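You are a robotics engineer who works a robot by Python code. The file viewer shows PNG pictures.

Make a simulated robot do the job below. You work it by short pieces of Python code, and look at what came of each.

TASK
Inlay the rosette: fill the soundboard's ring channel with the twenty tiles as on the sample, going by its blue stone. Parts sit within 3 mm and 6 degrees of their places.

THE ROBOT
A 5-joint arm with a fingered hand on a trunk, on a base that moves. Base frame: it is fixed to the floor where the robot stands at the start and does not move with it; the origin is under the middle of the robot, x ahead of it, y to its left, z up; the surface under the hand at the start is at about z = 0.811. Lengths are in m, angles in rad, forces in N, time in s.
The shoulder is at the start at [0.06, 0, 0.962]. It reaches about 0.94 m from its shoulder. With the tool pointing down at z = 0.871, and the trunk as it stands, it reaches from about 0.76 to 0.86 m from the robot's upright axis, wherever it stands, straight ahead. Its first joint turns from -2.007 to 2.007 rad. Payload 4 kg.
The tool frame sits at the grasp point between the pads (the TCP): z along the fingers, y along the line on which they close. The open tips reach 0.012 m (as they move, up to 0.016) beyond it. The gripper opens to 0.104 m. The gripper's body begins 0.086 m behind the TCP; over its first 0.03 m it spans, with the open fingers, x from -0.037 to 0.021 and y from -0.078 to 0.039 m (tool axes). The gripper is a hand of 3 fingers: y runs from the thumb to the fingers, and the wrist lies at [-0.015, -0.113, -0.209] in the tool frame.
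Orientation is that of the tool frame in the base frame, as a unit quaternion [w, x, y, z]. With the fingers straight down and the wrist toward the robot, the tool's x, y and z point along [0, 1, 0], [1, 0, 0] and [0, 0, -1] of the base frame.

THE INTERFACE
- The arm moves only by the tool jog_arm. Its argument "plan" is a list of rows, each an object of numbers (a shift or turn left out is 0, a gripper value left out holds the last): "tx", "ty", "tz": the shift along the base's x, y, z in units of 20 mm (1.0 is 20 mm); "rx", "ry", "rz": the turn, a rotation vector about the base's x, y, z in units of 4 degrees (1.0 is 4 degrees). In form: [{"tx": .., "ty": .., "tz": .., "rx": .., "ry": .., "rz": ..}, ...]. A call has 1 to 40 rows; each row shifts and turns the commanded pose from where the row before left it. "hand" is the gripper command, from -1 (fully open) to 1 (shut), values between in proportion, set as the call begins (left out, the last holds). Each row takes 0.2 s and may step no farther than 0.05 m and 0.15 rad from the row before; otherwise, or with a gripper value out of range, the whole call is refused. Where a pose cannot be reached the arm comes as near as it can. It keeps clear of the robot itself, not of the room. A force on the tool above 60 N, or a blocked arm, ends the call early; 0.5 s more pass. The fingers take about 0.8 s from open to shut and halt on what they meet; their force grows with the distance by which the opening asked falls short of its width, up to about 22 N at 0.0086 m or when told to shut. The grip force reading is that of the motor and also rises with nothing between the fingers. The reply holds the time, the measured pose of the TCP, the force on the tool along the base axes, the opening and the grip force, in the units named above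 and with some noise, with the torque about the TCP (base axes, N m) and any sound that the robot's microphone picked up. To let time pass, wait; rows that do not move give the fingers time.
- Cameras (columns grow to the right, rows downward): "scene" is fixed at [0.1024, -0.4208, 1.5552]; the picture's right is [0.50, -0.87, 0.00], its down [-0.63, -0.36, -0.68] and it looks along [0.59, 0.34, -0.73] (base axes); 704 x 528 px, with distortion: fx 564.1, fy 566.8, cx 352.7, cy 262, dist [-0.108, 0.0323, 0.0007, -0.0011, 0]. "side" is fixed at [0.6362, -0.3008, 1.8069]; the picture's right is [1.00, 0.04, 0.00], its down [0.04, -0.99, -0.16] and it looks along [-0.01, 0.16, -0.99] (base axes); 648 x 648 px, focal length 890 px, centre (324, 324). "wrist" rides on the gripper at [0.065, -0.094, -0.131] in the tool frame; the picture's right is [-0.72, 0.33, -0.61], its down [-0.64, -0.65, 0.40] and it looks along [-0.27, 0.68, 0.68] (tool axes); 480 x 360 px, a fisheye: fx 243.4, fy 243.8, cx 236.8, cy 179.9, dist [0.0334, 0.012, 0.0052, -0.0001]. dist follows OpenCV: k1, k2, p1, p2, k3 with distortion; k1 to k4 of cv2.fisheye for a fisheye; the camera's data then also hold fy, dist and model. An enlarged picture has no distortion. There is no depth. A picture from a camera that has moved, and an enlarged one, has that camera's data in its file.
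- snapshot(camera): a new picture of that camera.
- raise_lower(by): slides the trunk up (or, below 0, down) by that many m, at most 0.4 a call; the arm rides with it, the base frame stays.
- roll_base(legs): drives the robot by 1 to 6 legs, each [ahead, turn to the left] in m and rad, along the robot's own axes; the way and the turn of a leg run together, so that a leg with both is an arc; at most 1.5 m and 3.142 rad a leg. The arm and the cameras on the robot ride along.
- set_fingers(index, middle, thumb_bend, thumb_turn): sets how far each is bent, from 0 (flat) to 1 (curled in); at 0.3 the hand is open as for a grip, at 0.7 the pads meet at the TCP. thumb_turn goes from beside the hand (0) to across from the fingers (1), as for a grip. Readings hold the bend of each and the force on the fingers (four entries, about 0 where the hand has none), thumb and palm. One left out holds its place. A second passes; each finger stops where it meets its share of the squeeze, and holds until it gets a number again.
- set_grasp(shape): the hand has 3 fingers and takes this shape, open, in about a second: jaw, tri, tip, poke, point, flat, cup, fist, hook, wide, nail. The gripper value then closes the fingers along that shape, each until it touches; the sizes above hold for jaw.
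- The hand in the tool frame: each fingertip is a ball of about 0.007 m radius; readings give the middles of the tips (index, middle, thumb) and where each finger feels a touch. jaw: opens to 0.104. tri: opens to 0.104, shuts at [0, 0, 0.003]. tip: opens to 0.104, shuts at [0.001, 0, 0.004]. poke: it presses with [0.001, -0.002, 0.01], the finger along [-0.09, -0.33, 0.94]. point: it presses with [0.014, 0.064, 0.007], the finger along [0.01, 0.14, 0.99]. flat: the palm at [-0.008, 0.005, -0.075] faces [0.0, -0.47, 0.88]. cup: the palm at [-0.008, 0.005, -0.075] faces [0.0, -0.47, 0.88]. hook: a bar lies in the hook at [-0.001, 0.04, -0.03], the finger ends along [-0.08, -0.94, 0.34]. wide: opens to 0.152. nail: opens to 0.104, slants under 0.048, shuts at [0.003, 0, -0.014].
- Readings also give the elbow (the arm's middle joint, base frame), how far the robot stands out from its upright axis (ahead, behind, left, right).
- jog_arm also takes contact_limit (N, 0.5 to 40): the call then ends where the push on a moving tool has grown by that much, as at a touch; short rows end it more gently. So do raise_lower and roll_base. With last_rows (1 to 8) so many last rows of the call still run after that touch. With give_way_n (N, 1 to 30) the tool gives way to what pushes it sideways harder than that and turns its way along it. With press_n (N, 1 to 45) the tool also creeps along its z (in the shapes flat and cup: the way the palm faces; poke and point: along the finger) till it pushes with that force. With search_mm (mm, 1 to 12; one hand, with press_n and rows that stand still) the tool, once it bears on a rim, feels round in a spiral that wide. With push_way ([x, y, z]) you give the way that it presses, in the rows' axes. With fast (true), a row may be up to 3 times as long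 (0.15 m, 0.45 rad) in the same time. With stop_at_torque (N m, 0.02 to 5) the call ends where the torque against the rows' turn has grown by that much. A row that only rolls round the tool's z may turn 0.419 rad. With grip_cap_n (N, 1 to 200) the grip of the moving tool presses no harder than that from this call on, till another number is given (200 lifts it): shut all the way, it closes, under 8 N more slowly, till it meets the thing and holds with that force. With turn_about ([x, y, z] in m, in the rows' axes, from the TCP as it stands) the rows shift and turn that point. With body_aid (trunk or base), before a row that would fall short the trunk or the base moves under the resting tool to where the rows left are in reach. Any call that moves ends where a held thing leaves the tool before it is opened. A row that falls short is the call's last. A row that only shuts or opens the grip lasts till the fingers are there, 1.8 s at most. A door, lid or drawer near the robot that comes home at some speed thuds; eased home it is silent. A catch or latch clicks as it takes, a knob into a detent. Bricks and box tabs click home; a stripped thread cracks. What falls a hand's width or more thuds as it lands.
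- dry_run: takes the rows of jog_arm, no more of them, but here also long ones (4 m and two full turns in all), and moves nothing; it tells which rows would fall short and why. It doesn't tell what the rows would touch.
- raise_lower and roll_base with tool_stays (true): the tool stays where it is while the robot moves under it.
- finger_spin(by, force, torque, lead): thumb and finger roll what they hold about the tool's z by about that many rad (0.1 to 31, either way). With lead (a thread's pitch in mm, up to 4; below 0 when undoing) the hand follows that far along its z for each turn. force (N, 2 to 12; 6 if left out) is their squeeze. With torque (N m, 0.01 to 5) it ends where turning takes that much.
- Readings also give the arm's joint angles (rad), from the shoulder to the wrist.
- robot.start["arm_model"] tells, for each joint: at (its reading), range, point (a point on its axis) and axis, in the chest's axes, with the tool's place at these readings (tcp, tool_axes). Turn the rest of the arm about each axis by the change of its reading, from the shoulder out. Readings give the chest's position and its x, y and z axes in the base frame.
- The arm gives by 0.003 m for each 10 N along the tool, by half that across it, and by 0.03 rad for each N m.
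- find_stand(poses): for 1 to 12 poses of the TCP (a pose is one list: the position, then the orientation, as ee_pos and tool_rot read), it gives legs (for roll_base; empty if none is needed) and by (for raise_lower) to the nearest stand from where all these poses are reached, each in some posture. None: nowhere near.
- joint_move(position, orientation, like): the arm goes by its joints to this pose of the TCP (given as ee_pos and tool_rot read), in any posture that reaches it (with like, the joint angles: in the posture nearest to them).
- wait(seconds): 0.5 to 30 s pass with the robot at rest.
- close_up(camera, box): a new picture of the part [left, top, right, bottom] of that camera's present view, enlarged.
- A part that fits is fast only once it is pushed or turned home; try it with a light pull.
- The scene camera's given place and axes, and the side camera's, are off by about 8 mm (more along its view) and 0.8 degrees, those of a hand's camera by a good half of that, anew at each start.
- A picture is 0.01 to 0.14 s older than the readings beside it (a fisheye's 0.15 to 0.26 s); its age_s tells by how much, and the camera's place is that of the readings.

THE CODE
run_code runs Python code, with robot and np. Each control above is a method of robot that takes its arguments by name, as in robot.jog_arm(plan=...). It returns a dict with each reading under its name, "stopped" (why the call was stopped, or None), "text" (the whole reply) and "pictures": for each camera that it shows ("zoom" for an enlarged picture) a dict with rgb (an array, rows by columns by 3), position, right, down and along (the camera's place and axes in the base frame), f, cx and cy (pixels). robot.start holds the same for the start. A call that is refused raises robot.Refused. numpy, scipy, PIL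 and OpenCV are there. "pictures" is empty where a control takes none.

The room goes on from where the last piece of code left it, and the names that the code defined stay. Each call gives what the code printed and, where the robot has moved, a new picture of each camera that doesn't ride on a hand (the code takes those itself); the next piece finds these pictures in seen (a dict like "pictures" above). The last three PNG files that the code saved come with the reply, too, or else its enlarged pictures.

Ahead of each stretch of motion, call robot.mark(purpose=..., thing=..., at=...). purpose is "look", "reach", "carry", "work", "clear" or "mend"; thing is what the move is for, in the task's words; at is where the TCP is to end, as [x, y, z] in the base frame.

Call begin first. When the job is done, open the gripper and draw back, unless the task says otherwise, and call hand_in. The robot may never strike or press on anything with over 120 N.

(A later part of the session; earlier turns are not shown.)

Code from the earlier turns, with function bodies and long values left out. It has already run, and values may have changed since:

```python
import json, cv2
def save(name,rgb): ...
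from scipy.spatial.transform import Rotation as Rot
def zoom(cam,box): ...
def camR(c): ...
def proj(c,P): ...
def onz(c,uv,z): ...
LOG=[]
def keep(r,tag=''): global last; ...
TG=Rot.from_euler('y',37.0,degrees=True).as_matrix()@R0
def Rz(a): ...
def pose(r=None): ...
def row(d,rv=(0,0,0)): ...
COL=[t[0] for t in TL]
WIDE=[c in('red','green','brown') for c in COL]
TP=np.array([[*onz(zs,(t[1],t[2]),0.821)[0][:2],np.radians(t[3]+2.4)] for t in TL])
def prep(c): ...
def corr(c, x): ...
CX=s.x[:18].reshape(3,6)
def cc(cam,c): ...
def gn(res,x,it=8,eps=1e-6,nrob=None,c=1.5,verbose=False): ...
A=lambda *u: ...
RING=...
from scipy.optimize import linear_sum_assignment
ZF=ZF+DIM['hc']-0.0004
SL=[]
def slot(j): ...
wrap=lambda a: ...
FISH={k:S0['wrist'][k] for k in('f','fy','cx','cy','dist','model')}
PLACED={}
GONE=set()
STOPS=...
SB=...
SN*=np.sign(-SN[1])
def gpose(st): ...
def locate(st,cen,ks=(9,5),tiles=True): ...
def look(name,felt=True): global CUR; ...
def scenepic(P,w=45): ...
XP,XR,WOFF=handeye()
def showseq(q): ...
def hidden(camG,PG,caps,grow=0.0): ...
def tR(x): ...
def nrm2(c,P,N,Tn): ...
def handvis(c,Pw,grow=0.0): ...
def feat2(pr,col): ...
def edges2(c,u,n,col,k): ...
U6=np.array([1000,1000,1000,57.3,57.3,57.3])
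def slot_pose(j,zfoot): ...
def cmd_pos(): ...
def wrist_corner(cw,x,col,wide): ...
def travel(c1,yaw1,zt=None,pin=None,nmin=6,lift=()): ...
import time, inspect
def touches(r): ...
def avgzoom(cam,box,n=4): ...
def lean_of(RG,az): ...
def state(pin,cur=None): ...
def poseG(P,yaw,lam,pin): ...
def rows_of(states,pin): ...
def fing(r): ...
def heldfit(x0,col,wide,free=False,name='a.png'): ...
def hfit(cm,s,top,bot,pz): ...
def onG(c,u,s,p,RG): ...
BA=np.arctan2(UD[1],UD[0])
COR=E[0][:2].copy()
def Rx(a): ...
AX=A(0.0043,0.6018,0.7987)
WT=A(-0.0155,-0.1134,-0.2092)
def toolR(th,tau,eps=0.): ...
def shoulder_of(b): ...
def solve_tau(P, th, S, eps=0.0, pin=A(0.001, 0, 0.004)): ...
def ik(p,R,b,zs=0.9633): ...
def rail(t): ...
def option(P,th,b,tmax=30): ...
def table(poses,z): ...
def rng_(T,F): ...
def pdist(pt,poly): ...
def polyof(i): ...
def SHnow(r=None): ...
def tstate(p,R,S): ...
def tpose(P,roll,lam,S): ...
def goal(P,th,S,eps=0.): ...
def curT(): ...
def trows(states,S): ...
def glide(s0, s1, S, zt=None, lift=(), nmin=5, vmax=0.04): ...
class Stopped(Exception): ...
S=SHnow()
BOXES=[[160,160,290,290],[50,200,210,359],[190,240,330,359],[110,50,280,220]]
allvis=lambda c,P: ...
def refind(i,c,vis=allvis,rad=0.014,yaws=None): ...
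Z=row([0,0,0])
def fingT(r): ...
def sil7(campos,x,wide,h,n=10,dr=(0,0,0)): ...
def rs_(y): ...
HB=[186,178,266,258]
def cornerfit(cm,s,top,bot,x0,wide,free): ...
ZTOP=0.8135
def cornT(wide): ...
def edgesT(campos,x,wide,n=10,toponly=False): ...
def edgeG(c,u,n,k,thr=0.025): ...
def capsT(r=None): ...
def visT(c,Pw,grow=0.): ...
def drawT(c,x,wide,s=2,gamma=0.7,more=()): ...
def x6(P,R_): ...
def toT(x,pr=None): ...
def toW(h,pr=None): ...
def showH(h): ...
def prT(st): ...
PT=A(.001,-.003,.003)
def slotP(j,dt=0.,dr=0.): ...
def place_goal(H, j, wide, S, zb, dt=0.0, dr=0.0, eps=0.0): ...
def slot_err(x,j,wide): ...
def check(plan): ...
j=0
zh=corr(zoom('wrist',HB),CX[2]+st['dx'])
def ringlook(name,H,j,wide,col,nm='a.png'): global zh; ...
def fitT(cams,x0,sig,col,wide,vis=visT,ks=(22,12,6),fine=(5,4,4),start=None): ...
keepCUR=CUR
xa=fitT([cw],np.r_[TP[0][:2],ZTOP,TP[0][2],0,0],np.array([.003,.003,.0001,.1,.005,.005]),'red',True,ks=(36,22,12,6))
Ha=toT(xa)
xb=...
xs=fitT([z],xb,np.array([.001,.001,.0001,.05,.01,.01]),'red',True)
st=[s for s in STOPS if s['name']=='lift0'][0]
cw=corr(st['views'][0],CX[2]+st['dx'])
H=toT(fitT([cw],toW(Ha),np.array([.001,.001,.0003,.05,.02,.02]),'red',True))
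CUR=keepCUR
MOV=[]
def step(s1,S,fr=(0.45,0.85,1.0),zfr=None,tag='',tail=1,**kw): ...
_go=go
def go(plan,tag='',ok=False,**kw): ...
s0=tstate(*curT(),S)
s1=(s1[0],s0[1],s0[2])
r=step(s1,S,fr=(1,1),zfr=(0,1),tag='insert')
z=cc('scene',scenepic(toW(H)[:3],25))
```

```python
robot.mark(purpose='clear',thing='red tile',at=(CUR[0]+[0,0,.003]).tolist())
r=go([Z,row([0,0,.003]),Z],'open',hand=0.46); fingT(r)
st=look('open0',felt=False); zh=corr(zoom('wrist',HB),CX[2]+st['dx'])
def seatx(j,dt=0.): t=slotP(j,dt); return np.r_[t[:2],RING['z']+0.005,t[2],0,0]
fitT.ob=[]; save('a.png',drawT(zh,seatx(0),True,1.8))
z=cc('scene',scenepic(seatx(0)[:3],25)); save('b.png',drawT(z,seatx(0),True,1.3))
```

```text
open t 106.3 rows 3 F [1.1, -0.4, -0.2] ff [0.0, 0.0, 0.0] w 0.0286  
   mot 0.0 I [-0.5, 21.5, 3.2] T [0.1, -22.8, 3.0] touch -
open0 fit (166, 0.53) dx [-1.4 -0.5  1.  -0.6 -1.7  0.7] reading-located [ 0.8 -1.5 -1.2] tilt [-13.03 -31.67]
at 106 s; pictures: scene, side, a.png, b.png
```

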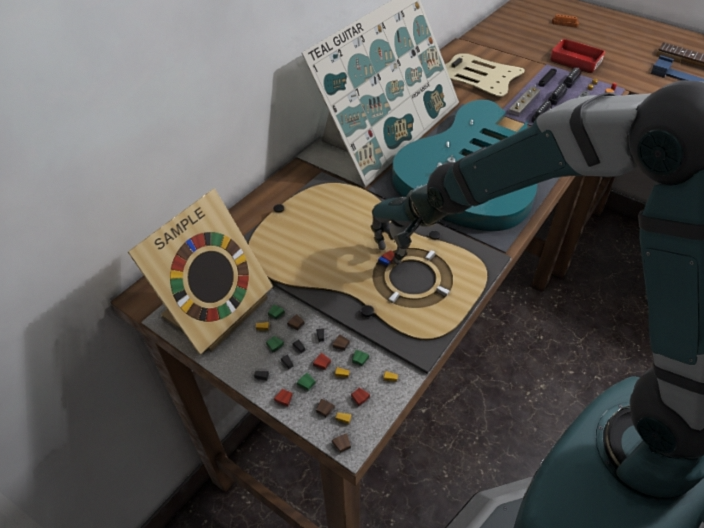

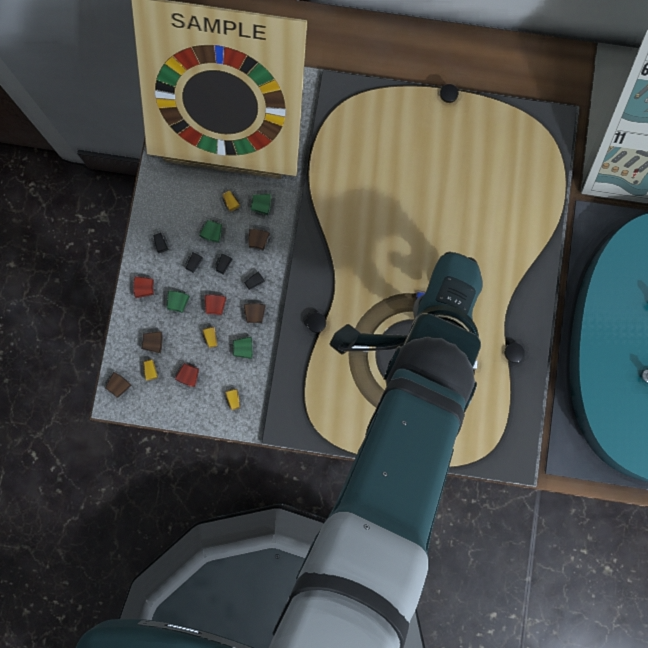

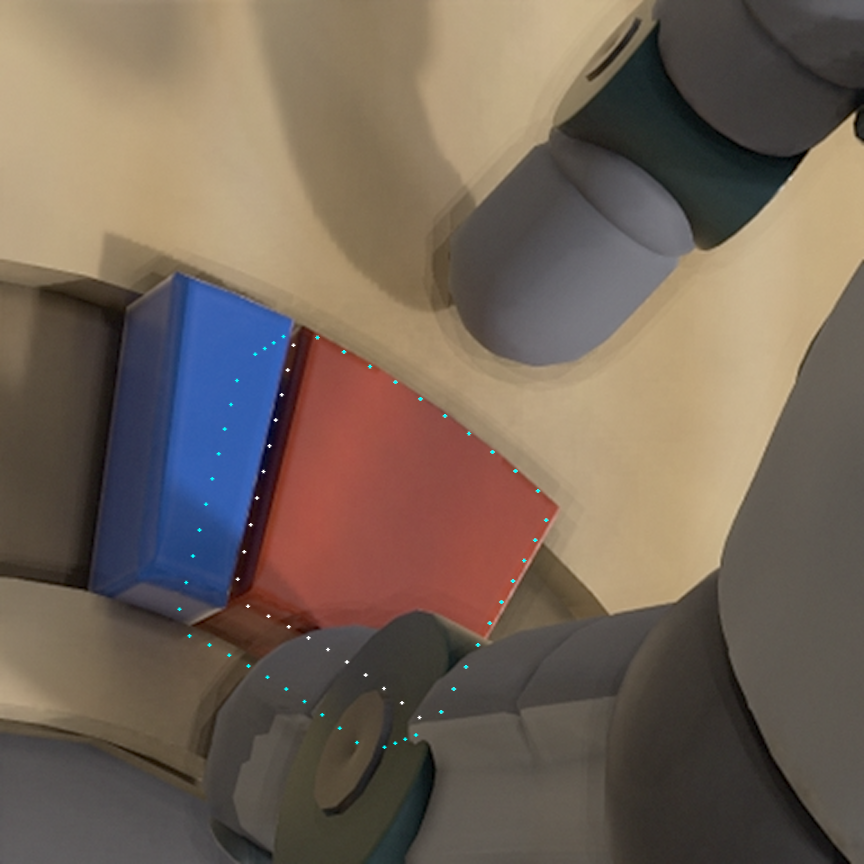

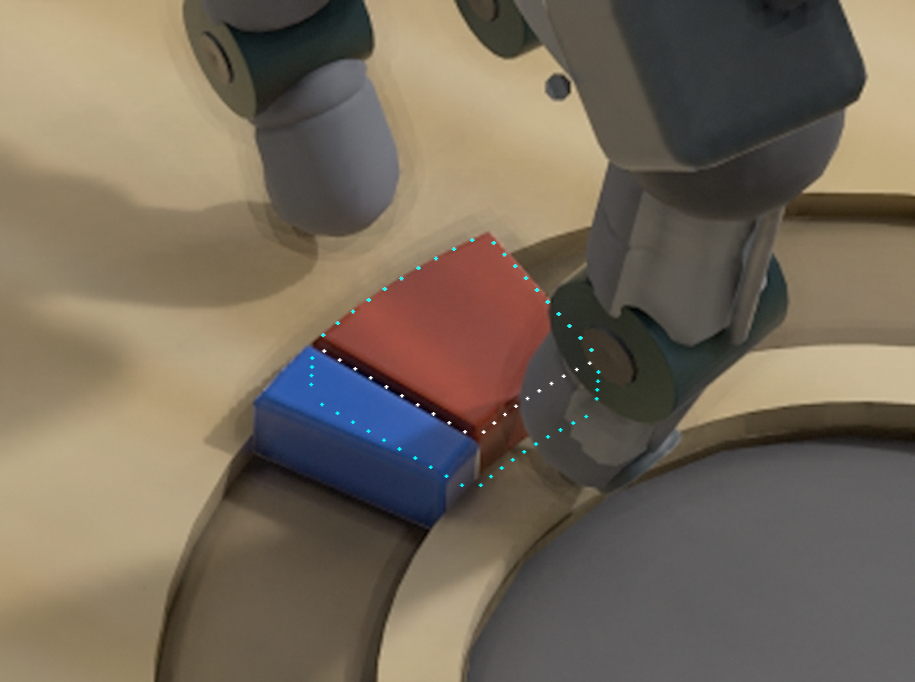

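```python
PLACED=type(PLACED)([0]) if not isinstance(PLACED,dict) else {0:0}
print(type(PLACED),type(GONE),GONE)
SCOL=[s[0] for s in SL]
def option2(P,th,b,delta,zs,tmax=29):
    # delta: angle between the roll axis and the pinch's down direction
    S_=shoulder_of(b); eps=-(np.radians(37)-delta)*-1
    o=solve_tau(P,th,S_,eps,PT)
    if o is None or abs(o[0])>np.radians(tmax): return None
    R=toolR(th,o[0],eps)
    for dz in (0,0.035):
        q=ik(P-R@PT+[0,0,dz],R,b,zs)
        if q is None or abs(q[0])>1.93 or q[1]<-0.29 or q[2]>2.54 or abs(q[3])>1.98 or abs(q[4])>2.97 or q[5]>0.683: return None
    return np.degrees(o[0]),o[1]
print('check eps sign',np.degrees(np.arccos(-(toolR(0,0,np.radians(17))@AX)[2])))
def tables(BS,delta,zs):
    out=[]
    for poses,z in ((TP,ZF+.008),([slot(j) for j in range(20)],RING['z']+.007)):
        T=np.full((20,2,len(BS)),np.nan); F=np.zeros(T.shape,bool)
        for i,pz in enumerate(poses):
            for s in (0,1):
                for k,b in enumerate(BS):
                    o=option2(A(pz[0],pz[1],z),pz[2]+s*np.pi,b,delta,zs)
                    if o: T[i,s,k],F[i,s,k]=o
        out+=[T,F]
    return out
DB=0.355; TS=np.round(np.arange(-0.72,0.46,0.03),3); BS=np.array([rail(t) for t in TS])
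t0=time.time(); TB37=tables(BS,np.radians(37),1.04); print(time.time()-t0)
for i in range(1,20): print('tile',i,COL[i],round(np.degrees(wrap(TP[i][2]))),[rng_(TB37[0][i,s],TB37[1][i,s]) for s in (0,1)])
for j in range(1,20): print('slot',j,SCOL[j],round(np.degrees(wrap(slot(j)[2]))),[rng_(TB37[2][j,s],TB37[3][j,s]) for s in (0,1)])
def clearances(gap=0.0028):
    Cm=np.full((20,20),99.)
    for i in range(20):
        u=A(np.cos(TP[i][2]),np.sin(TP[i][2]))
        for k in range(20):
            if k!=i and k not in GONE: Cm[i,k]=(min(pdist(TP[i][:2]+s*u*(.0104+gap+.007),(cornT(WIDE[k])@Rz(TP[k][2]).T)[:,:2]+TP[k][:2]) for s in(1,-1))-.0075)*1000
    return Cm
CM=clearances(); print([(i,k,round(CM[i,k],1)) for i,k in zip(*np.where(CM<3.5))])
```

```text
<class 'dict'> <class 'set'> {0}
check eps sign 19.990402200675987
0.9058873653411865
tile 1 red -175 [['FLIP t-0.66..-0.66 tau6..6'], ['norm t-0.72..-0.42 tau-4..25']]
tile 2 red 89 [['norm t-0.21..0.27 tau-28..12'], ['FLIP t-0.15..0.21 tau-24..12']]
tile 3 red -107 [['FLIP t-0.27..0.15 tau-26..27'], ['norm t-0.30..0.21 tau-26..23']]
tile 4 green -4 [['norm t-0.72..-0.69 tau11..13'], []]
tile 5 green -105 [[], ['norm t-0.33..0.27 tau-21..22']]
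tile 6 green 80 [['norm t-0.33..0.21 tau-28..18'], ['FLIP t-0.30..0.15 tau-29..19']]
tile 7 green 4 [['norm t-0.72..-0.30 tau-9..26'], ['FLIP t-0.72..-0.45 tau-7..18']]
tile 8 brown 82 [['norm t-0.27..0.33 tau-26..17'], []]
tile 9 brown 92 [['norm t-0.12..0.30 tau-27..8'], ['FLIP t-0.06..0.24 tau-23..7']]
tile 10 brown 0 [['norm t-0.72..-0.39 tau-6..26'], ['FLIP t-0.63..-0.60 tau6..10']]
tile 11 brown -43 [[], ['norm t0.09..0.09 tau-25..-25']]
tile 12 yellow -59 [[], ['norm t0.09..0.27 tau-29..-14']]
tile 13 yellow 108 [['norm t-0.03..0.24 tau-28..-3'], ['FLIP t0.00..0.18 tau-29..-6']]
tile 14 yellow -75 [['FLIP t-0.06..0.06 tau-27..-9'], ['norm t-0.12..0.15 tau-27..-2']]
tile 15 yellow 107 [['norm t0.00..0.24 tau-24..-4'], ['FLIP t0.06..0.18 tau-26..-8']]
tile 16 black -67 [[], ['norm t-0.06..0.18 tau-27..-8']]
tile 17 black 65 [['norm t-0.36..0.18 tau-16..27'], ['FLIP t-0.39..0.03 tau-20..19']]
tile 18 black 68 [['norm t-0.39..0.24 tau-23..26'], ['FLIP t-0.03..0.06 tau7..15']]
tile 19 black 36 [['norm t-0.72..-0.03 tau-27..26'], ['FLIP t-0.69..-0.63 tau-28..-20']]
slot 1 black 55 [['norm t-0.42..0.36 tau-28..26'], ['FLIP t0.12..0.27 tau9..24']]
slot 2 green 39 [['norm t-0.63..0.24 tau-29..27'], []]
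slot 3 yellow 23 [['norm t-0.72..0.09 tau-21..26'], []]
slot 4 brown 8 [['norm t-0.72..-0.09 tau-9..27'], []]
slot 5 yellow -15 [['norm t-0.72..-0.39 tau6..28'], []]
slot 6 brown -31 [['norm t-0.72..-0.60 tau18..27'], []]
slot 7 red -51 [['FLIP t0.45..0.45 tau-27..-27'], ['norm t0.39..0.45 tau-28..-23']]
slot 8 green -71 [['FLIP t0.27..0.42 tau-29..-7'], ['norm t0.21..0.45 tau-28..-6']]
slot 9 black -87 [['FLIP t0.15..0.42 tau-26..8'], ['norm t0.09..0.45 tau-28..6']]
slot 10 green -110 [['FLIP t-0.06..0.36 tau-21..27'], ['norm t-0.15..0.45 tau-27..27']]
slot 11 red -130 [['FLIP t0.03..0.18 tau7..25'], ['norm t-0.42..0.24 tau-28..21']]
slot 12 black -145 [['FLIP t-0.09..0.06 tau12..28'], ['norm t-0.60..0.15 tau-27..27']]
slot 13 brown -161 [[], ['norm t-0.72..-0.03 tau-21..27']]
slot 14 yellow -177 [[], ['norm t-0.72..-0.21 tau-7..28']]
slot 15 black 165 [[], ['norm t-0.72..-0.45 tau7..28']]
slot 16 green 149 [[], ['norm t-0.72..-0.66 tau21..27']]
slot 17 yellow 133 [['norm t0.39..0.42 tau-27..-24'], []]
slot 18 red 118 [['norm t0.27..0.45 tau-26..-11'], ['FLIP t0.30..0.42 tau-26..-13']]
slot 19 brown 98 [['norm t0.09..0.45 tau-27..2'], ['FLIP t0.18..0.30 tau-20..-8']]
[(np.int64(1), np.int64(6), np.float64(3.3)), (np.int64(2), np.int64(13), np.float64(-1.0)), (np.int64(4), np.int64(12), np.float64(-0.6)), (np.int64(7), np.int64(13), np.float64(3.0)), (np.int64(9), np.int64(7), np.float64(0.8)), (np.int64(9), np.int64(19), np.float64(2.3)), (np.int64(13), np.int64(2), np.float64(0.5)), (np.int64(14), np.int64(10), np.float64(-4.3))]
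at 106 s; pictures: none, as the robot has not moved
```

```python
def taskmats(TB,D,dmax=20):
    Tp,Fp,Ts,Fs=TB; M={}
    for i in range(20):
        for j in range(20):
            if COL[i]!=SCOL[j] or i in GONE or j in PLACED: continue
            cs=[]
            for s in (0,1):
                a,b=Tp[i,s][:,None],Ts[j,s][None]; dt=abs(a-b)*(1.0 if WIDE[i] else 0.85)
                c=(a/16)**2+(b/20)**2+(dt/8)**2+np.where(dt>dmax,1e3,0)+3.0*Fp[i,s][:,None]+3.5*Fs[j,s][None]+D
                cs.append(np.nan_to_num(c,nan=1e3))
            M[i,j]=(np.minimum(*cs).astype(np.float32),np.argmin(cs,0))
    return M
def between(order):
    done=set(PLACED); n=0; c=0
    for j in order:
        q=j//5; l=(j%5==0 or j-1 in done); r_=(j%5==4 or j+1 in done)
        if l and r_ and sum(k in done for k in range(5*q,5*q+5))<4: c+=4
        if not l and not r_: c+=1.5
        done.add(j)
    return c
def seqcost(order,asg,M,D,v0,trace=False):
    v=v0; bt=[]; gone=set(GONE); pen=between(order)
    for j in order:
        i=asg[j]
        for k in BLK.get(i,()):
            if k not in gone: pen+=200 if CM[i,k]<0 else 2
        gone.add(i)
        a=v[:,None]+D; u=a.min(0); b=u[:,None]+M[i,j][0]
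        if trace: bt.append((a.argmin(0),b.argmin(0)))
        v=b.min(0)
    if not trace: return float(v.min())+pen
    k=v.argmin(); out=[]
    for j,(a,b) in zip(order[::-1],bt[::-1]):
        kp=b[k]; out.append((asg[j],j,int(M[asg[j],j][1][kp,k]),int(kp),int(k))); k=a[kp]
    return out[::-1]
def anneal(M,D,v0,n=25000,seed=0,init=None,T0=8.):
    rg=np.random.default_rng(seed); js=[j for j in range(20) if j not in PLACED]
    if init: order,asg=list(init[0]),dict(init[1])
    else:
        order=list(rg.permutation(js)); asg={}
        for col in set(SCOL):
            J=[j for j in js if SCOL[j]==col]; I_=[i for i in range(20) if COL[i]==col and i not in GONE]
            if J:
                ri,ci=linear_sum_assignment([[M[i,j][0].min() for i in I_] for j in J]); asg.update({J[a]:I_[b] for a,b in zip(ri,ci)})
    c=seqcost(order,asg,M,D,v0); best=(c,list(order),dict(asg))
    for it in range(n):
        T=T0*(0.15/T0)**(it/n); o2=list(order); a2=asg; m=rg.random(); x_,y_=rg.integers(len(js),size=2)
        if m<.35: o2.insert(y_,o2.pop(x_))
        elif m<.5: o2[x_],o2[y_]=o2[y_],o2[x_]
        elif m<.7:
            L=rg.integers(2,6); seg_=o2[x_:x_+L]; del o2[x_:x_+L]; y_=rg.integers(len(o2)+1); o2[y_:y_]=seg_ if rg.random()<.5 else seg_[::-1]
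        else:
            ja=order[x_]; J=[j for j in js if SCOL[j]==SCOL[ja] and j!=ja]
            if not J: continue
            jb=J[rg.integers(len(J))]; a2=dict(asg); a2[ja],a2[jb]=a2[jb],a2[ja]
            if rg.random()<.5: ia,ib=o2.index(ja),o2.index(jb); o2[ia],o2[ib]=jb,ja
        c2=seqcost(o2,a2,M,D,v0)
        if c2<c or rg.random()<np.exp((c-c2)/T):
            order,asg,c=o2,a2,c2
            if c<best[0]: best=(c,list(order),dict(asg))
    return best
def showplan2(best,M,D,v0,TB,TS):
    tr=seqcost(best[1],best[2],M,D,v0,True); ks=[k for t in tr for k in t[3:]]; d=np.abs(np.diff(TS[ks]))
    print('cost %.1f moves %d dist %.2f'%(best[0],(d>0).sum(),d.sum()))
    for i,j,s,kp,k in tr: print(' tile %2d %-6s slot %2d side %d  t %5.2f tau %4.0f%s -> t %5.2f tau %4.0f%s'%(i,COL[i],j,s,TS[kp],TB[0][i,s,kp],'F' if TB[1][i,s,kp] else ' ',TS[k],TB[2][j,s,k],'F' if TB[3][j,s,k] else ' '))
    return tr
BLK={}
for i,k in zip(*np.where(CM<1.5)): BLK.setdefault(int(i),[]).append(int(k))
dd=np.abs(TS[:,None]-TS[None]); D=np.where(dd>0,2.5+dd/0.2,0).astype(np.float32); v0=D[np.argmin(abs(TS-0.21))].copy()
M37=taskmats(TB37,D); t0=time.time(); b37=min((anneal(M37,D,v0,seed=s) for s in range(2)),key=lambda t:t[0]); print(time.time()-t0); tr=showplan2(b37,M37,D,v0,TB37,TS)
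TB20=tables(BS,np.radians(20),1.04); M20=taskmats(TB20,D); b20=anneal(M20,D,v0); tr20=showplan2(b20,M20,D,v0,TB20,TS)
```

```text
15.09517502784729
cost 156.6 moves 18 dist 10.62
 tile 16 black  slot  9 side 1  t  0.18 tau   -8  -> t  0.18 tau  -19 
 tile 13 yellow slot  5 side 0  t  0.18 tau   -8  -> t -0.72 tau    6 
 tile 10 brown  slot  4 side 0  t -0.72 tau   -6  -> t -0.72 tau   -9 
 tile 19 black  slot  1 side 0  t -0.36 tau    0  -> t  0.03 tau   -0 
 tile  6 green  slot  2 side 0  t  0.03 tau    3  -> t  0.03 tau   10 
 tile 18 black  slot 15 side 1  t  0.03 tau   12F -> t -0.54 tau   20 
 tile  7 green  slot 16 side 1  t -0.54 tau    9F -> t -0.72 tau   21 
 tile  5 green  slot  8 side 1  t -0.30 tau  -19  -> t  0.27 tau  -23 
 tile  9 brown  slot 19 side 0  t  0.27 tau    6  -> t  0.27 tau  -11 
 tile 12 yellow slot 14 side 1  t  0.27 tau  -14  -> t -0.72 tau   -7 
 tile  4 green  slot 10 side 0  t -0.72 tau   11  -> t  0.24 tau   10F
 tile 15 yellow slot  3 side 0  t  0.24 tau   -4  -> t -0.24 tau    6 
 tile  3 red    slot  7 side 1  t -0.24 tau  -20  -> t  0.45 tau  -23 
 tile 14 yellow slot 17 side 0  t  0.00 tau  -17F -> t  0.42 tau  -24 
 tile 11 brown  slot 13 side 1  t  0.09 tau  -25  -> t -0.72 tau  -21 
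 tile  1 red    slot 11 side 1  t -0.72 tau   -4  -> t -0.09 tau   -5 
 tile 17 black  slot 12 side 1  t -0.09 tau    7F -> t -0.09 tau    7 
 tile  2 red    slot 18 side 0  t -0.09 tau  -16  -> t  0.33 tau  -20 
 tile  8 brown  slot  6 side 0  t  0.33 tau   17  -> t -0.72 tau   18 
cost 106.5 moves 11 dist 5.73
 tile 13 yellow slot  5 side 0  t  0.21 tau   -3  -> t -0.30 tau   17 
 tile 19 black  slot 15 side 1  t -0.30 tau    4F -> t -0.48 tau   12 
 tile 10 brown  slot  6 side 0  t -0.48 tau    8  -> t -0.48 tau   17 
 tile  7 green  slot 16 side 1  t -0.48 tau    7F -> t -0.72 tau   10 
 tile  1 red    slot  7 side 1  t -0.72 tau   -2  -> t  0.45 tau  -12 
 tile  8 brown  slot  4 side 0  t  0.33 tau    8  -> t  0.03 tau   17 
 tile 14 yellow slot  3 side 0  t  0.03 tau   -6F -> t  0.03 tau   10 
 tile 18 black  slot  1 side 0  t  0.03 tau    4  -> t  0.03 tau   -0 
 tile  5 green  slot 10 side 1  t  0.03 tau    2  -> t  0.03 tau   -6 
 tile  6 green  slot  2 side 0  t  0.03 tau    1  -> t  0.03 tau    5 
 tile  3 red    slot 11 side 1  t  0.03 tau    2  -> t  0.03 tau    1 
 tile 15 yellow slot 17 side 0  t  0.03 tau  -13  -> t  0.27 tau  -21 
 tile  9 brown  slot 19 side 0  t  0.27 tau    3  -> t  0.27 tau   -6 
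 tile 12 yellow slot 14 side 1  t  0.27 tau   -7  -> t -0.33 tau    9 
 tile 17 black  slot 12 side 1  t -0.33 tau   -7F -> t -0.33 tau   -4 
 tile  2 red    slot 18 side 0  t -0.33 tau  -21  -> t  0.09 tau  -24 
 tile 16 black  slot  9 side 1  t  0.09 tau   -7  -> t  0.09 tau  -15 
 tile 11 brown  slot 13 side 1  t  0.09 tau  -14  -> t -0.72 tau  -10 
 tile  4 green  slot  8 side 0  t -0.72 tau    5  -> t  0.42 tau   -4F
at 106 s; pictures: none, as the robot has not moved
```

```python
DB=0.365
def standset(cur=None):
    T=list(np.round(np.arange(-0.72,0.46,0.03),3)); B=[rail(t) for t in T]; K=[0]*len(T)
    for t in np.round(np.arange(0.12,0.61,0.06),3): T.append(t); B.append(rail(t)+[0,0,np.radians(28)]); K.append(1)
    if cur is not None: T.append(0.21); B.append(np.array(cur)); K.append(2)
    T,B,K=np.array(T),np.array(B),np.array(K); dd=abs(T[:,None]-T[None])
    D=2.5+dd/0.22+1.5*((K[:,None]==1)*1.+(K[None]==1))*(dd>0)+1.0*((T[:,None]*T[None])<0); D[:,K==2]=500; np.fill_diagonal(D,0)
    return T,B,K,D.astype(np.float32)
TS,BS,KS,D=standset(last['robot x, y, heading']); v0=D[-1].copy()
TB=tables(BS,np.radians(37),1.04)
def taskmats(TB,D,dmax=17):
    Tp,Fp,Ts,Fs=TB; M={}
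    for i in range(20):
        for j in range(20):
            if COL[i]!=SCOL[j] or i in GONE or j in PLACED: continue
            cs=[]
            for s in (0,1):
                a,b=Tp[i,s][:,None],Ts[j,s][None]; dt=abs(a-b)*(1.0 if WIDE[i] else 0.85)
                c=(a/14)**2+(b/17)**2+(dt/6.5)**2+np.where(dt>dmax,1e3,0)+3.5*Fp[i,s][:,None]+4*Fs[j,s][None]+D
                cs.append(np.nan_to_num(c,nan=1e3))
            M[i,j]=(np.minimum(*cs).astype(np.float32),np.argmin(cs,0))
    return M
M=taskmats(TB,D); t0=time.time(); BS_=[anneal(M,D,v0,n=40000,seed=s) for s in range(5)]; print(time.time()-t0,[round(b[0],1) for b in BS_])
best=min(BS_,key=lambda t:t[0]); TSs=TS+0.001*KS
tr=showplan2(best,M,D,v0,TB,TS); print([(KS[t[3]],KS[t[4]]) for t in tr])
```

```text
77.87346339225769 [158.8, 161.4, 157.0, 158.8, 161.4]
cost 157.0 moves 15 dist 9.60
 tile  9 brown  slot 19 side 0  t  0.21 tau   -1  -> t  0.36 tau   -5 
 tile 16 black  slot  9 side 1  t  0.36 tau    3  -> t  0.36 tau   -2 
 tile 15 yellow slot  5 side 0  t  0.36 tau    6  -> t -0.69 tau    9 
 tile  5 green  slot 10 side 1  t  0.00 tau    2  -> t  0.24 tau    5 
 tile  8 brown  slot  6 side 0  t  0.24 tau   10  -> t -0.72 tau   19 
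 tile 10 brown  slot  4 side 0  t -0.72 tau   -5  -> t -0.72 tau   -8 
 tile  1 red    slot  7 side 1  t -0.72 tau   -2  -> t  0.60 tau  -10 
 tile 13 yellow slot  3 side 0  t  0.60 tau   19  -> t  0.00 tau   20 
 tile  3 red    slot 11 side 1  t  0.00 tau    2  -> t  0.00 tau    1 
 tile  2 red    slot 18 side 0  t  0.00 tau   -9  -> t  0.48 tau   -8 
 tile 12 yellow slot 17 side 1  t  0.48 tau   -3  -> t  0.48 tau  -21F
 tile 14 yellow slot 14 side 1  t  0.48 tau   21  -> t -0.39 tau   15 
 tile 19 black  slot  1 side 0  t -0.39 tau   -1  -> t -0.09 tau   -6 
 tile 17 black  slot 12 side 0  t -0.09 tau    4  -> t -0.09 tau   12F
 tile  6 green  slot  8 side 0  t -0.09 tau   -6  -> t  0.36 tau  -16F
 tile 11 brown  slot 13 side 1  t  0.36 tau   -6  -> t -0.51 tau   -5 
 tile  7 green  slot 16 side 1  t -0.51 tau   13F -> t -0.72 tau   23 
 tile  4 green  slot  2 side 0  t -0.72 tau   12  -> t  0.00 tau    8 
 tile 18 black  slot 15 side 1  t  0.00 tau   10F -> t -0.69 tau   10 
[(np.int64(2), np.int64(1)), (np.int64(1), np.int64(1)), (np.int64(1), np.int64(0)), (np.int64(0), np.int64(0)), (np.int64(0), np.int64(0)), (np.int64(0), np.int64(0)), (np.int64(0), np.int64(1)), (np.int64(1), np.int64(0)), (np.int64(0), np.int64(0)), (np.int64(0), np.int64(1)), (np.int64(1), np.int64(1)), (np.int64(1), np.int64(0)), (np.int64(0), np.int64(0)), (np.int64(0), np.int64(0)), (np.int64(0), np.int64(1)), (np.int64(1), np.int64(0)), (np.int64(0), np.int64(0)), (np.int64(0), np.int64(0)), (np.int64(0), np.int64(0))]
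at 106 s; pictures: none, as the robot has not moved
```

```python
rr=[e[1] for e in LOG if e[0]=='hover' and e[1]['clock']==89.9][0]; p,R=pose(rr); Rc=R@XR
cam=dict(FISH,position=p+R@XP,right=Rc[:,0],down=Rc[:,1],along=Rc[:,2])
print('mat on floor',onz(cam,np.array([[990,1035],[1100,835],[1220,1025],[1090,915]])/3,0.).round(2).tolist())
print('box',onz(cam,np.array([[1250,370],[1290,420]])/3,0.).round(2).tolist())
sc_=cc('scene',robot.snapshot(camera='scene')['pictures']['scene']); sd_=cc('side',robot.snapshot(camera='side')['pictures']['side'])
def floor_(c,box=(-0.5,1.9,-1.4,0.5),st=0.002):
    X,Y=np.meshgrid(np.arange(box[0],box[1],st),np.arange(box[3],box[2],-st)); P=np.c_[X.ravel(),Y.ravel(),np.zeros(X.size)]
    q=(P-c['position'])@camR(c); u=proj(c,P).astype(np.float32); u[(q[:,2]<=0.1)|(np.hypot(q[:,0],q[:,1])>q[:,2]*(1.1 if c.get('model')!='fisheye' else 9))]=-9
    im=cv2.remap((c['rgb']/255.)**0.6*255,u[:,0].reshape(X.shape),u[:,1].reshape(X.shape),cv2.INTER_LINEAR).astype(np.uint8).copy()
    px=lambda q:(int((q[0]-box[0])/st),int((box[3]-q[1])/st))
    for t in (-.72,-.3,0,.3,.6): cv2.circle(im,px(rail(t)),int(.335/st),(0,255,0),1)
    return im
save('a.png',floor_(sc_)); save('b.png',floor_(sd_))
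```

```text
mat on floor [[-0.32, -1.57, 0.0], [0.2, -1.65, 0.0], [-0.45, -2.92, 0.0], [0.0, -1.74, 0.0]]
box [[1.41, -1.77, 0.0], [1.39, -2.04, 0.0]]
at 106 s; pictures: a.png, b.png
```

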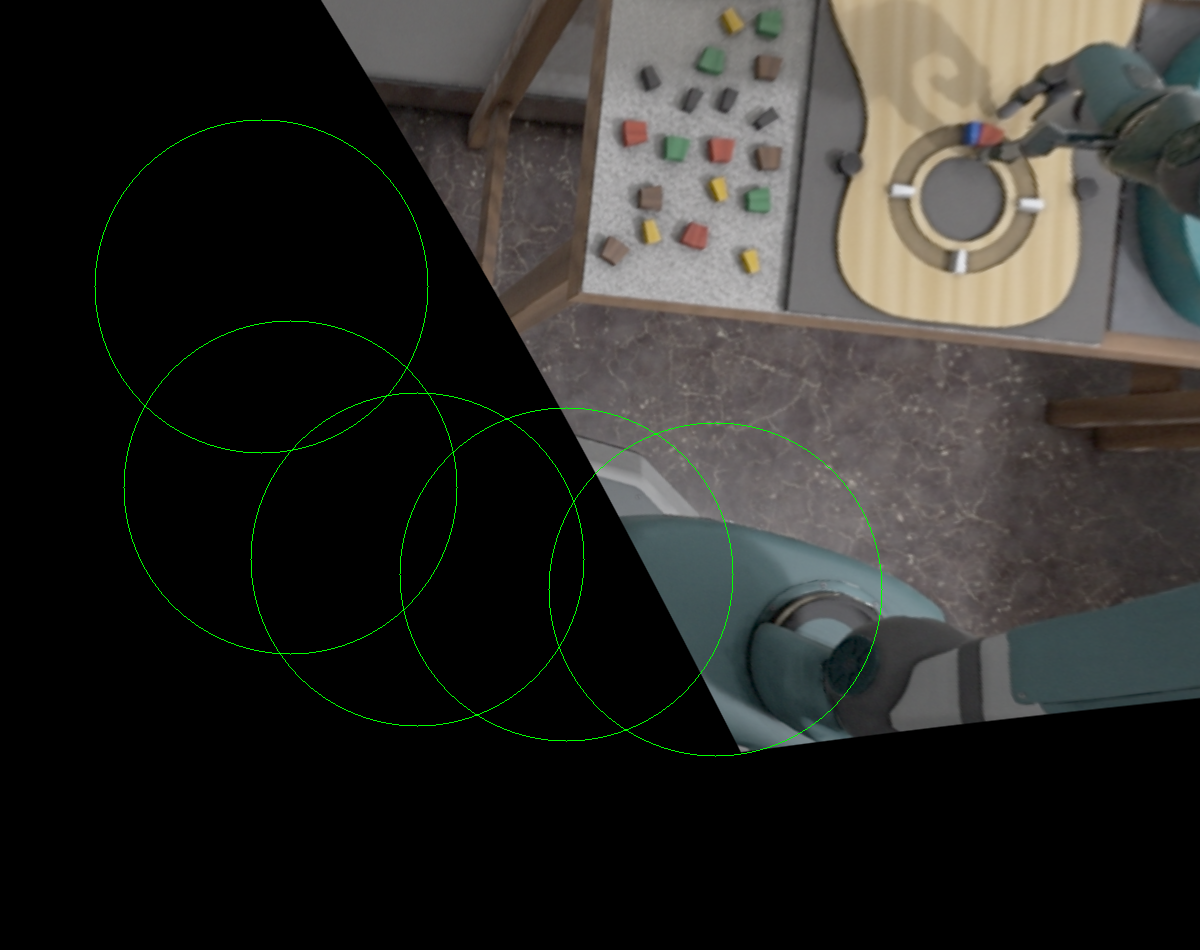

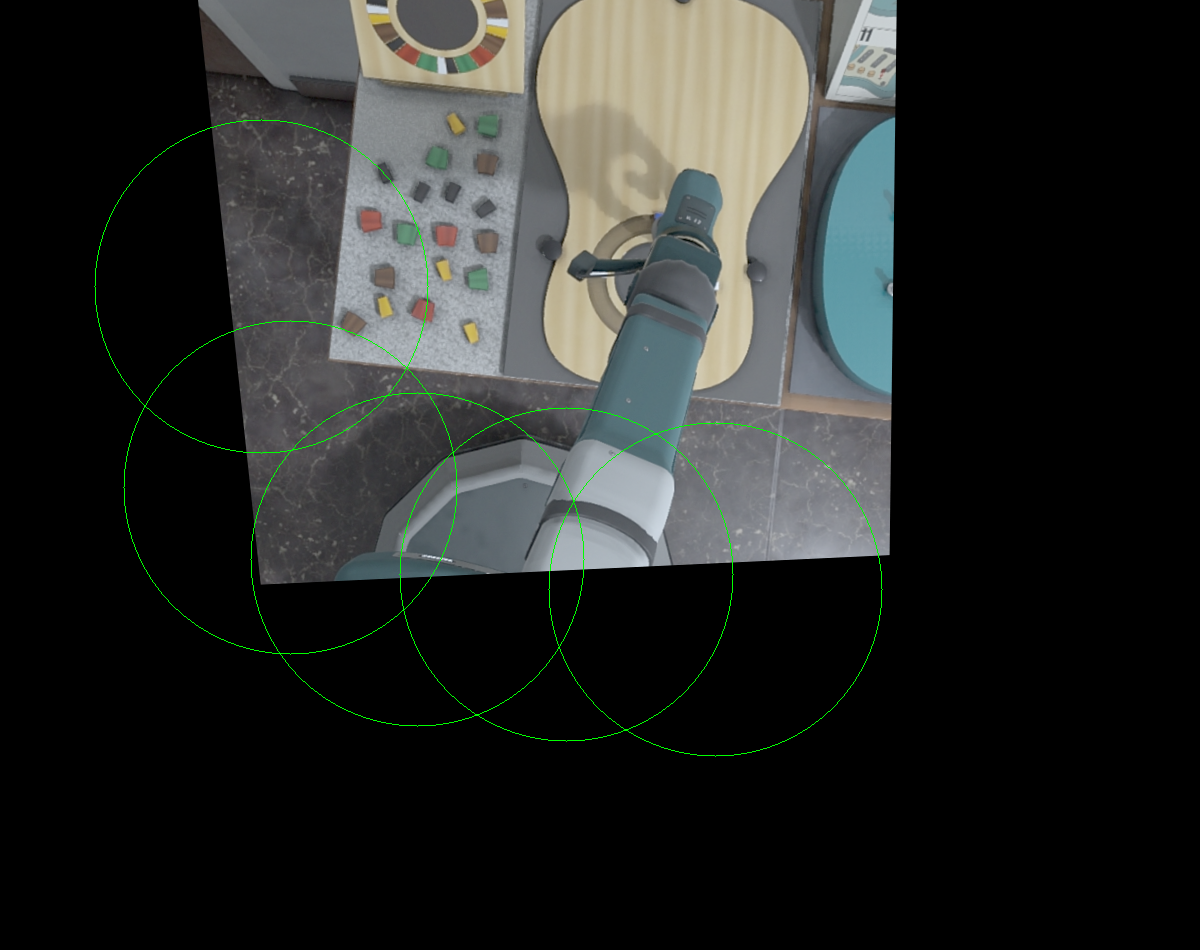

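```python
from scipy.optimize import minimize
PT=A(0.,-.003,.0011); EPS=np.radians(-1.0); OPEN=0.485
WSIG=np.array([.0015,.0015,.0015,.002,.002,.002])
def look(name,felt=True):
    global CUR
    time.sleep(0.3)
    st=dict(name=name,views=[zoom('wrist',b) for b in BOXES],mask=True,r=last,dx=np.r_[0,0,0,STOPS[-1]['dx'][3:]] if LASTB[0]==tuple(np.round(last['robot x, y, heading'],2)) else np.zeros(6))
    LASTB[0]=tuple(np.round(last['robot x, y, heading'],2))
    locate(st,np.array(last['ee_pos']),ks=(24,13,8,5),tiles=felt); STOPS.append(st); CUR=gpose(st)
    print('  ',name,'fit',st['q'],'dx',(st['dx']*1000).round(1),'reading-located',((np.array(last['ee_pos'])-CUR[0])*1000).round(1))
    for s in STOPS[:-8]:
        for v in s['views']: v.pop('fl',None)
    return st
LASTB=[tuple(np.round(last['robot x, y, heading'],2))]
def capvis(c,Pw,grow=0.0005):
    p,R=curT(); return ~hidden(R.T@(c['position']-p),(Pw-p)@R,capsT(),grow)
def tilezoom(P,w=40):
    st=STOPS[-1]; c=dict(corr(st['views'][0],CX[2]+st['dx']),**FISH); u=np.clip(proj(c,P)[0],[w,w],[479-w,359-w])
    return corr(zoom('wrist',[u[0]-w,u[1]-w,u[0]+w,u[1]+w]),CX[2]+st['dx'])
def tilegoal(i,side,S,off=(0,0)):
    x=TP[i]; P=np.r_[x[:2],ZTOP]+Rz(x[2])@[off[0],off[1],0]; th=x[2]+side*np.pi
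    tau,fl=solve_tau(P,th,S,EPS,PT); R=toolR(th,tau,EPS); return tstate(P-R@PT,R,S),tau
def up(s,dz): return (s[0]+[0,0,dz],s[1],s[2])
# ---- base paths
def arc(b,a,th,n=1):
    s=np.linspace(0,1,n+1)[1:]; h=b[2]+th*s/2; L=a*s*np.sinc(th*s/2/np.pi); return np.c_[b[0]+L*np.cos(h),b[1]+L*np.sin(h),b[2]+th*s]
def bpath(b,legs,n=12):
    o=[np.array(b,float)[None]]
    for a,th in legs: o.append(arc(o[-1][-1],a,th,n))
    return np.vstack(o)
def bclear(Q):
    d=(Q[:,:2]-COR)@Rz(BA)[:2,:2]; return np.hypot(np.minimum(d[:,0],0),np.minimum(d[:,1],0)),0.545-d[:,1]
def base_legs(b0,b1,htol=(.04,.04),ptol=0.004,cl=0.36):
    best=None; rg=np.random.default_rng(0); b0=np.array(b0,float); dh=wrap(b1[2]-b0[2]); L=np.hypot(*(b1[:2]-b0[:2])); cl=min(cl,bclear(b0[None])[0][0]-.001)
    for n in (1,2,3):
        for tr_ in range(2 if n==1 else 14):
            sg=1 if (b1[:2]-b0[:2])@[np.cos((b0[2]+b1[2])/2),np.sin((b0[2]+b1[2])/2)]>0 else -1
            w=rg.dirichlet(np.ones(n)); x0=np.c_[sg*L*1.1*w,dh*w+rg.normal(0,.3,n)*(n>1)].ravel()
            cost=lambda x:np.sum(np.sqrt(x[0::2]**2+(.33*x[1::2])**2+1e-5))
            def con(x):
                Q=bpath(b0,x.reshape(-1,2),8); c1,c2=bclear(Q[1:]); e=Q[-1]-b1; u=A(np.cos(b1[2]),np.sin(b1[2]))
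                return np.r_[c1-cl,c2-.345,ptol-abs(e[0]),ptol-abs(e[1]),e[2]+htol[0],htol[1]-e[2]]*10
            q=minimize(cost,x0,constraints=dict(type='ineq',fun=con),method='SLSQP',options=dict(maxiter=120))
            if con(q.x).min()>-.004 and abs(q.x[0::2]).max()<1.5 and (best is None or q.fun+.16*n<best[0]): best=(q.fun+.16*n,q.x.reshape(-1,2))
    return best[1]
def obstacle_gap(Pts,rad):
    x,y,z=Pts.T; g=[]
    n=np.array(SN); dpl=(Pts-SB[0])@n; dx=np.maximum(np.maximum(0.405-x,x-0.61),0)
    g.append(np.where(y<0.0,np.hypot(dx,np.maximum(dpl,0.03-y)),np.hypot(np.hypot(dx,np.maximum(dpl,0)),np.maximum(z-0.995,0))))   # sample board
    g.append(np.hypot(np.maximum(0.895-x,0),np.maximum(-0.0-y,0)))      # poster
    g.append(np.hypot(np.hypot(np.maximum(0.89-x,0),np.maximum(z-0.885,0)),np.maximum(-0.34-y,0)))   # guitar body
    g.append(0.27-y)
    return (np.min(g,0)-rad).min()
HPTS=np.array([(0,0,.003),(0,.025,.003),(0,-.025,.003),(.004,.04,-.03),(.008,.04,-.08),(0,-.045,-.06),(.065,-.094,-.131),(-.015,-.06,-.14),WT]); HRAD=A(.012,.009,.009,.014,.03,.02,.025,.05,.055)
def ride(p,R,b0,b1):
    M_=Rz(b1[2]-b0[2]); return M_@(p-[b0[0],b0[1],0])+[b1[0],b1[1],0],M_@R
def sweep_gap(p,R,Q):
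    o=[ride(p,R,Q[0],q) for q in Q]; return min(obstacle_gap(a+HPTS@B.T,HRAD) for a,B in o),np.array([a for a,B in o])
def plan_gap(p,R,plan):
    g=9
    for w in plan:
        p=p+A(w['tx'],w['ty'],w['tz'])*.02; R=Rot.from_rotvec(A(w['rx'],w['ry'],w['rz'])*np.radians(4)).as_matrix()@R; g=min(g,obstacle_gap(p+HPTS@R.T,HRAD))
    return g
b=BS[-1]; t0=time.time()
for k in [k for t in tr for k in t[3:]]:
    if np.abs(BS[k]-b).max()>0.02:
        legs=base_legs(b,BS[k]); Q=bpath(b,legs); print('%.2f/%d'%(TS[k],KS[k]),legs.round(3).tolist(),'min y %.2f min x %.2f'%(Q[:,1].min(),Q[:,0].min())); b=BS[k]
print(time.time()-t0)
```

```text
0.36/1 [[-0.138, -0.655], [0.242, -0.3]] min y -0.77 min x 0.48
-0.69/0 [[-0.722, -1.421], [-0.195, -0.515], [-0.153, -0.111]] min y -0.69 min x 0.01
0.00/0 [[0.133, 0.061], [0.548, 1.47]] min y -0.62 min x 0.01
0.24/0 [[0.236, 0.024]] min y -0.64 min x 0.33
-0.72/0 [[-0.255, -0.042], [-0.503, -1.397], [-0.19, -0.14]] min y -0.64 min x 0.01
0.60/1 [[0.171, 0.068], [0.319, 0.886], [0.846, 1.066]] min y -0.72 min x 0.01
0.00/0 [[-0.232, -0.637], [-0.373, 0.108]] min y -0.71 min x 0.34
0.48/1 [[0.296, -0.156], [0.185, 0.604]] min y -0.68 min x 0.33
-0.39/0 [[-0.794, -1.267], [-0.1, -0.25]] min y -0.71 min x 0.04
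-0.09/0 [[0.299, 0.783]] min y -0.60 min x 0.04
0.36/1 [[0.292, 0.214], [0.161, 0.481]] min y -0.67 min x 0.25
-0.51/0 [[-0.725, -1.428], [-0.166, -0.418]] min y -0.69 min x 0.01
-0.72/0 [[-0.094, -0.149], [-0.112, -0.054]] min y -0.28 min x 0.01
0.00/0 [[0.159, 0.049], [0.552, 1.482]] min y -0.62 min x 0.01
-0.69/0 [[-0.511, -1.423], [-0.172, -0.139]] min y -0.62 min x 0.01
18.704365491867065
at 106 s; pictures: none, as the robot has not moved
```

```python
def readT():
    p,R=pose(last); return p,R
def setCUR(p,R):
    global CUR; CUR=(p,R@TG.T)
def arm_to(s1,S,zt,lift=(),tag='travel',**kw):
    p,R=curT(); plan,pe=glide(tstate(p,R,S),s1,S,zt=zt,lift=lift); g=plan_gap(p,R,plan); check(plan)
    if g<0.004: raise Stopped('gap %.3f'%g)
    r=go(plan+[Z],tag,**kw); setCUR(*tpose(*s1,S)); return r
def see_tile(i,nm='a.png'):
    c=tilezoom(np.r_[TP[i][:2],ZTOP-.003]); x0=np.r_[TP[i][:2],ZTOP,TP[i][2],0,0]
    x=fitT([c],x0,np.array([.003,.003,.0001,.15,.002,.002]),COL[i],WIDE[i],vis=capvis,ks=(30,18,10,6))
    print('   tile',i,'moved',((x[:2]-TP[i][:2])*1000).round(2),np.degrees(wrap(x[3]-TP[i][2])).round(1),fitT.info['inl'],fitT.info['n']); save(nm,drawT(c,x,WIDE[i],1.5)); return x
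def pin_err(sG,S):
    s=tstate(*curT(),S); R=curT()[1]; e=(s[0]-sG[0])*1000; y=R[:2,1]/np.hypot(*R[:2,1])
    print('   pin err along %.2f across %.2f z %.2f'%(e[:2]@y,e[:2]@[-y[1],y[0]],e[2]),np.degrees([s[1]-sG[1],s[2]-sG[2]]).round(2)); return e
i,j,side,kp,ks_=tr[0]; OFF=(0,-0.0015)
S=SHnow(); sG,tau=tilegoal(i,side,S,OFF); print(i,j,np.degrees(tau))
robot.mark(purpose='clear',thing='red tile',at=(CUR[0]+[0,0,.075]).tolist())
p,R=curT(); z0=last['chest position'][2]
r=keep(robot.raise_lower(by=0.075),'trunk'); print(r['clock'],r['chest position'],r['stopped']); assert not r['stopped']
setCUR(p+[0,0,r['chest position'][2]-z0],R); S=SHnow()
robot.mark(purpose='reach',thing='brown tile',at=tpose(*sG,S)[0].tolist())
r=arm_to(up(sG,0.018),S,None,hand=OPEN); fingT(r)
st=look('hover9'); pin_err(sG,S); x=see_tile(i)
```

```text
9 19 -1.4712694627335772
107.7 [0.5535, -0.6542, 1.0364] None
travel t 110.6 rows 9 F [1.5, -0.4, 0.0] ff [0.0, 0.1, 0.0] w 0.0287  
   mot 0.1 I [-0.5, 21.5, 3.2] T [0.1, -22.8, 3.0] touch -
   hover9 fit (524, 0.42) dx [ 1.1  1.   0.5 -0.8 -3.7  0.8] reading-located [ 2.8 -0.9 -2.4]
   pin err along 0.21 across -0.03 z 18.39 [-0.17  0.28]
   tile 9 moved [0. 0.] 0.0 0 [0]
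at 111 s; pictures: scene, side, a.png
```

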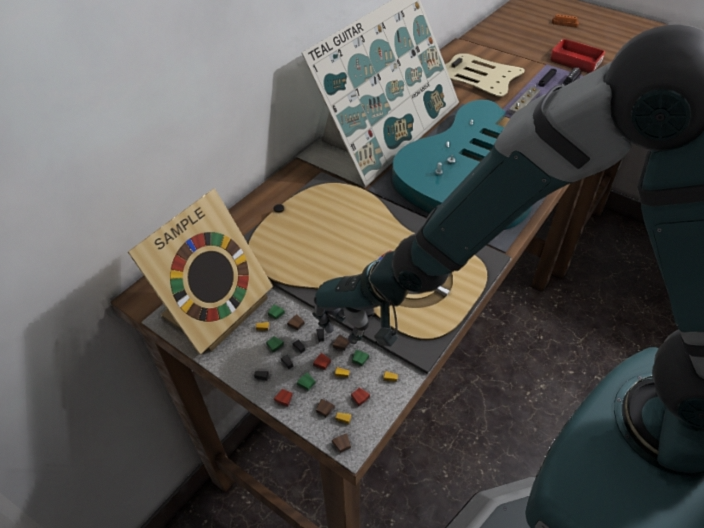

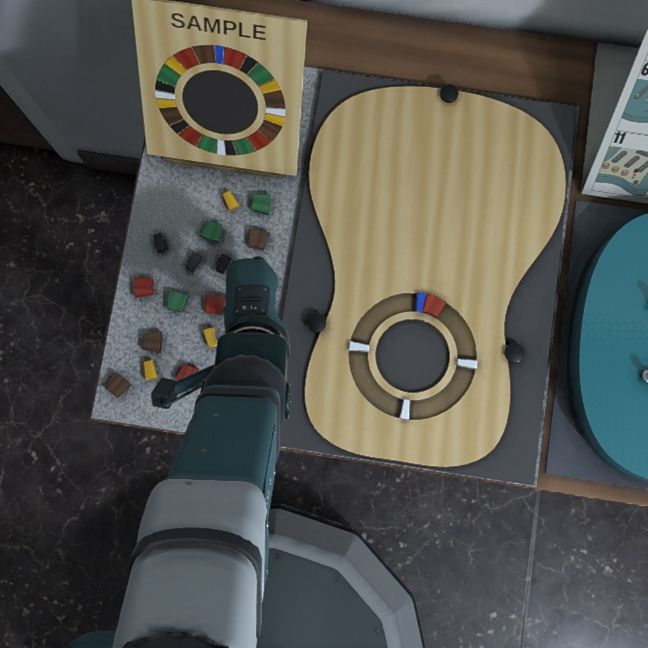

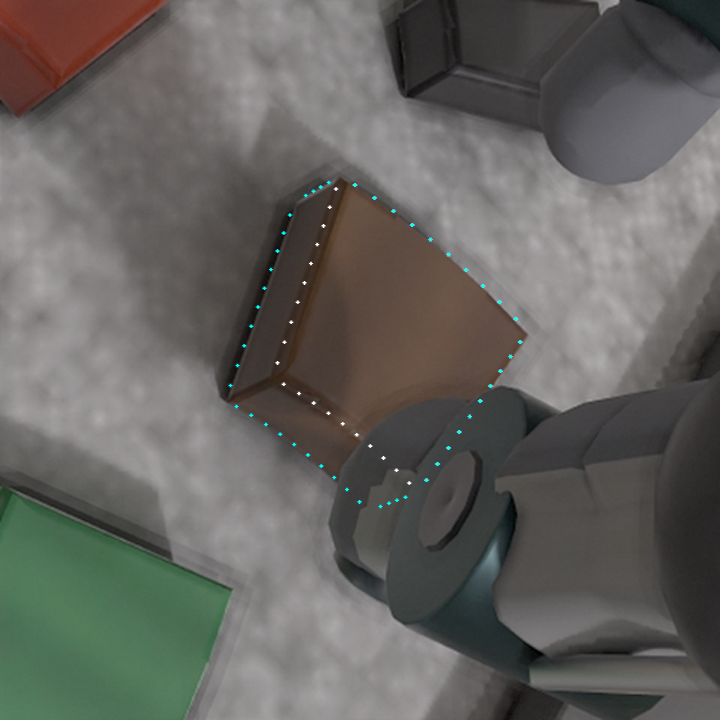

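```python
def capvis(c,Pw,grow=0.0005):
    p,R=curT(); caps=capsT(); caps=caps[:-3] if np.linalg.norm(c['position']-p)<0.25 else caps
    return ~hidden(R.T@(c['position']-p),(Pw-p)@R,caps,grow)
x=see_tile(i)
r=step(sG,S,fr=(.5,.9,1,1),zfr=(.25,.6,.87,1),tag='down'); fingT(r)
st=look('down9'); pin_err(sG,S); x=see_tile(i,'b.png')
```

```text
tile 9 moved [ 0.19 -0.08] -0.6 45 [46]
   step [ -0.02  -0.21 -18.39] [ 0.17 -0.28]
down t 111.8 rows 5 F [0.5, -1.2, 3.1] ff [0.1, 0.0, 2.5] w 0.0287  
   mot 0.1 I [-0.5, 21.5, 3.2] T [0.1, -22.8, 3.0] touch [None, None, [2.7, -24.9, 12.3]]
   down9 fit (453, 0.49) dx [-0.9  1.4 -0.1  0.4 -2.8  0.3] reading-located [ 1.9 -0.5 -0.9]
   pin err along 1.32 across -0.38 z 1.68 [ 0.37 -0.15]
   tile 9 moved [ 0.14 -0.11] -0.5 35 [40]
at 112 s; pictures: scene, side, a.png, b.png
```

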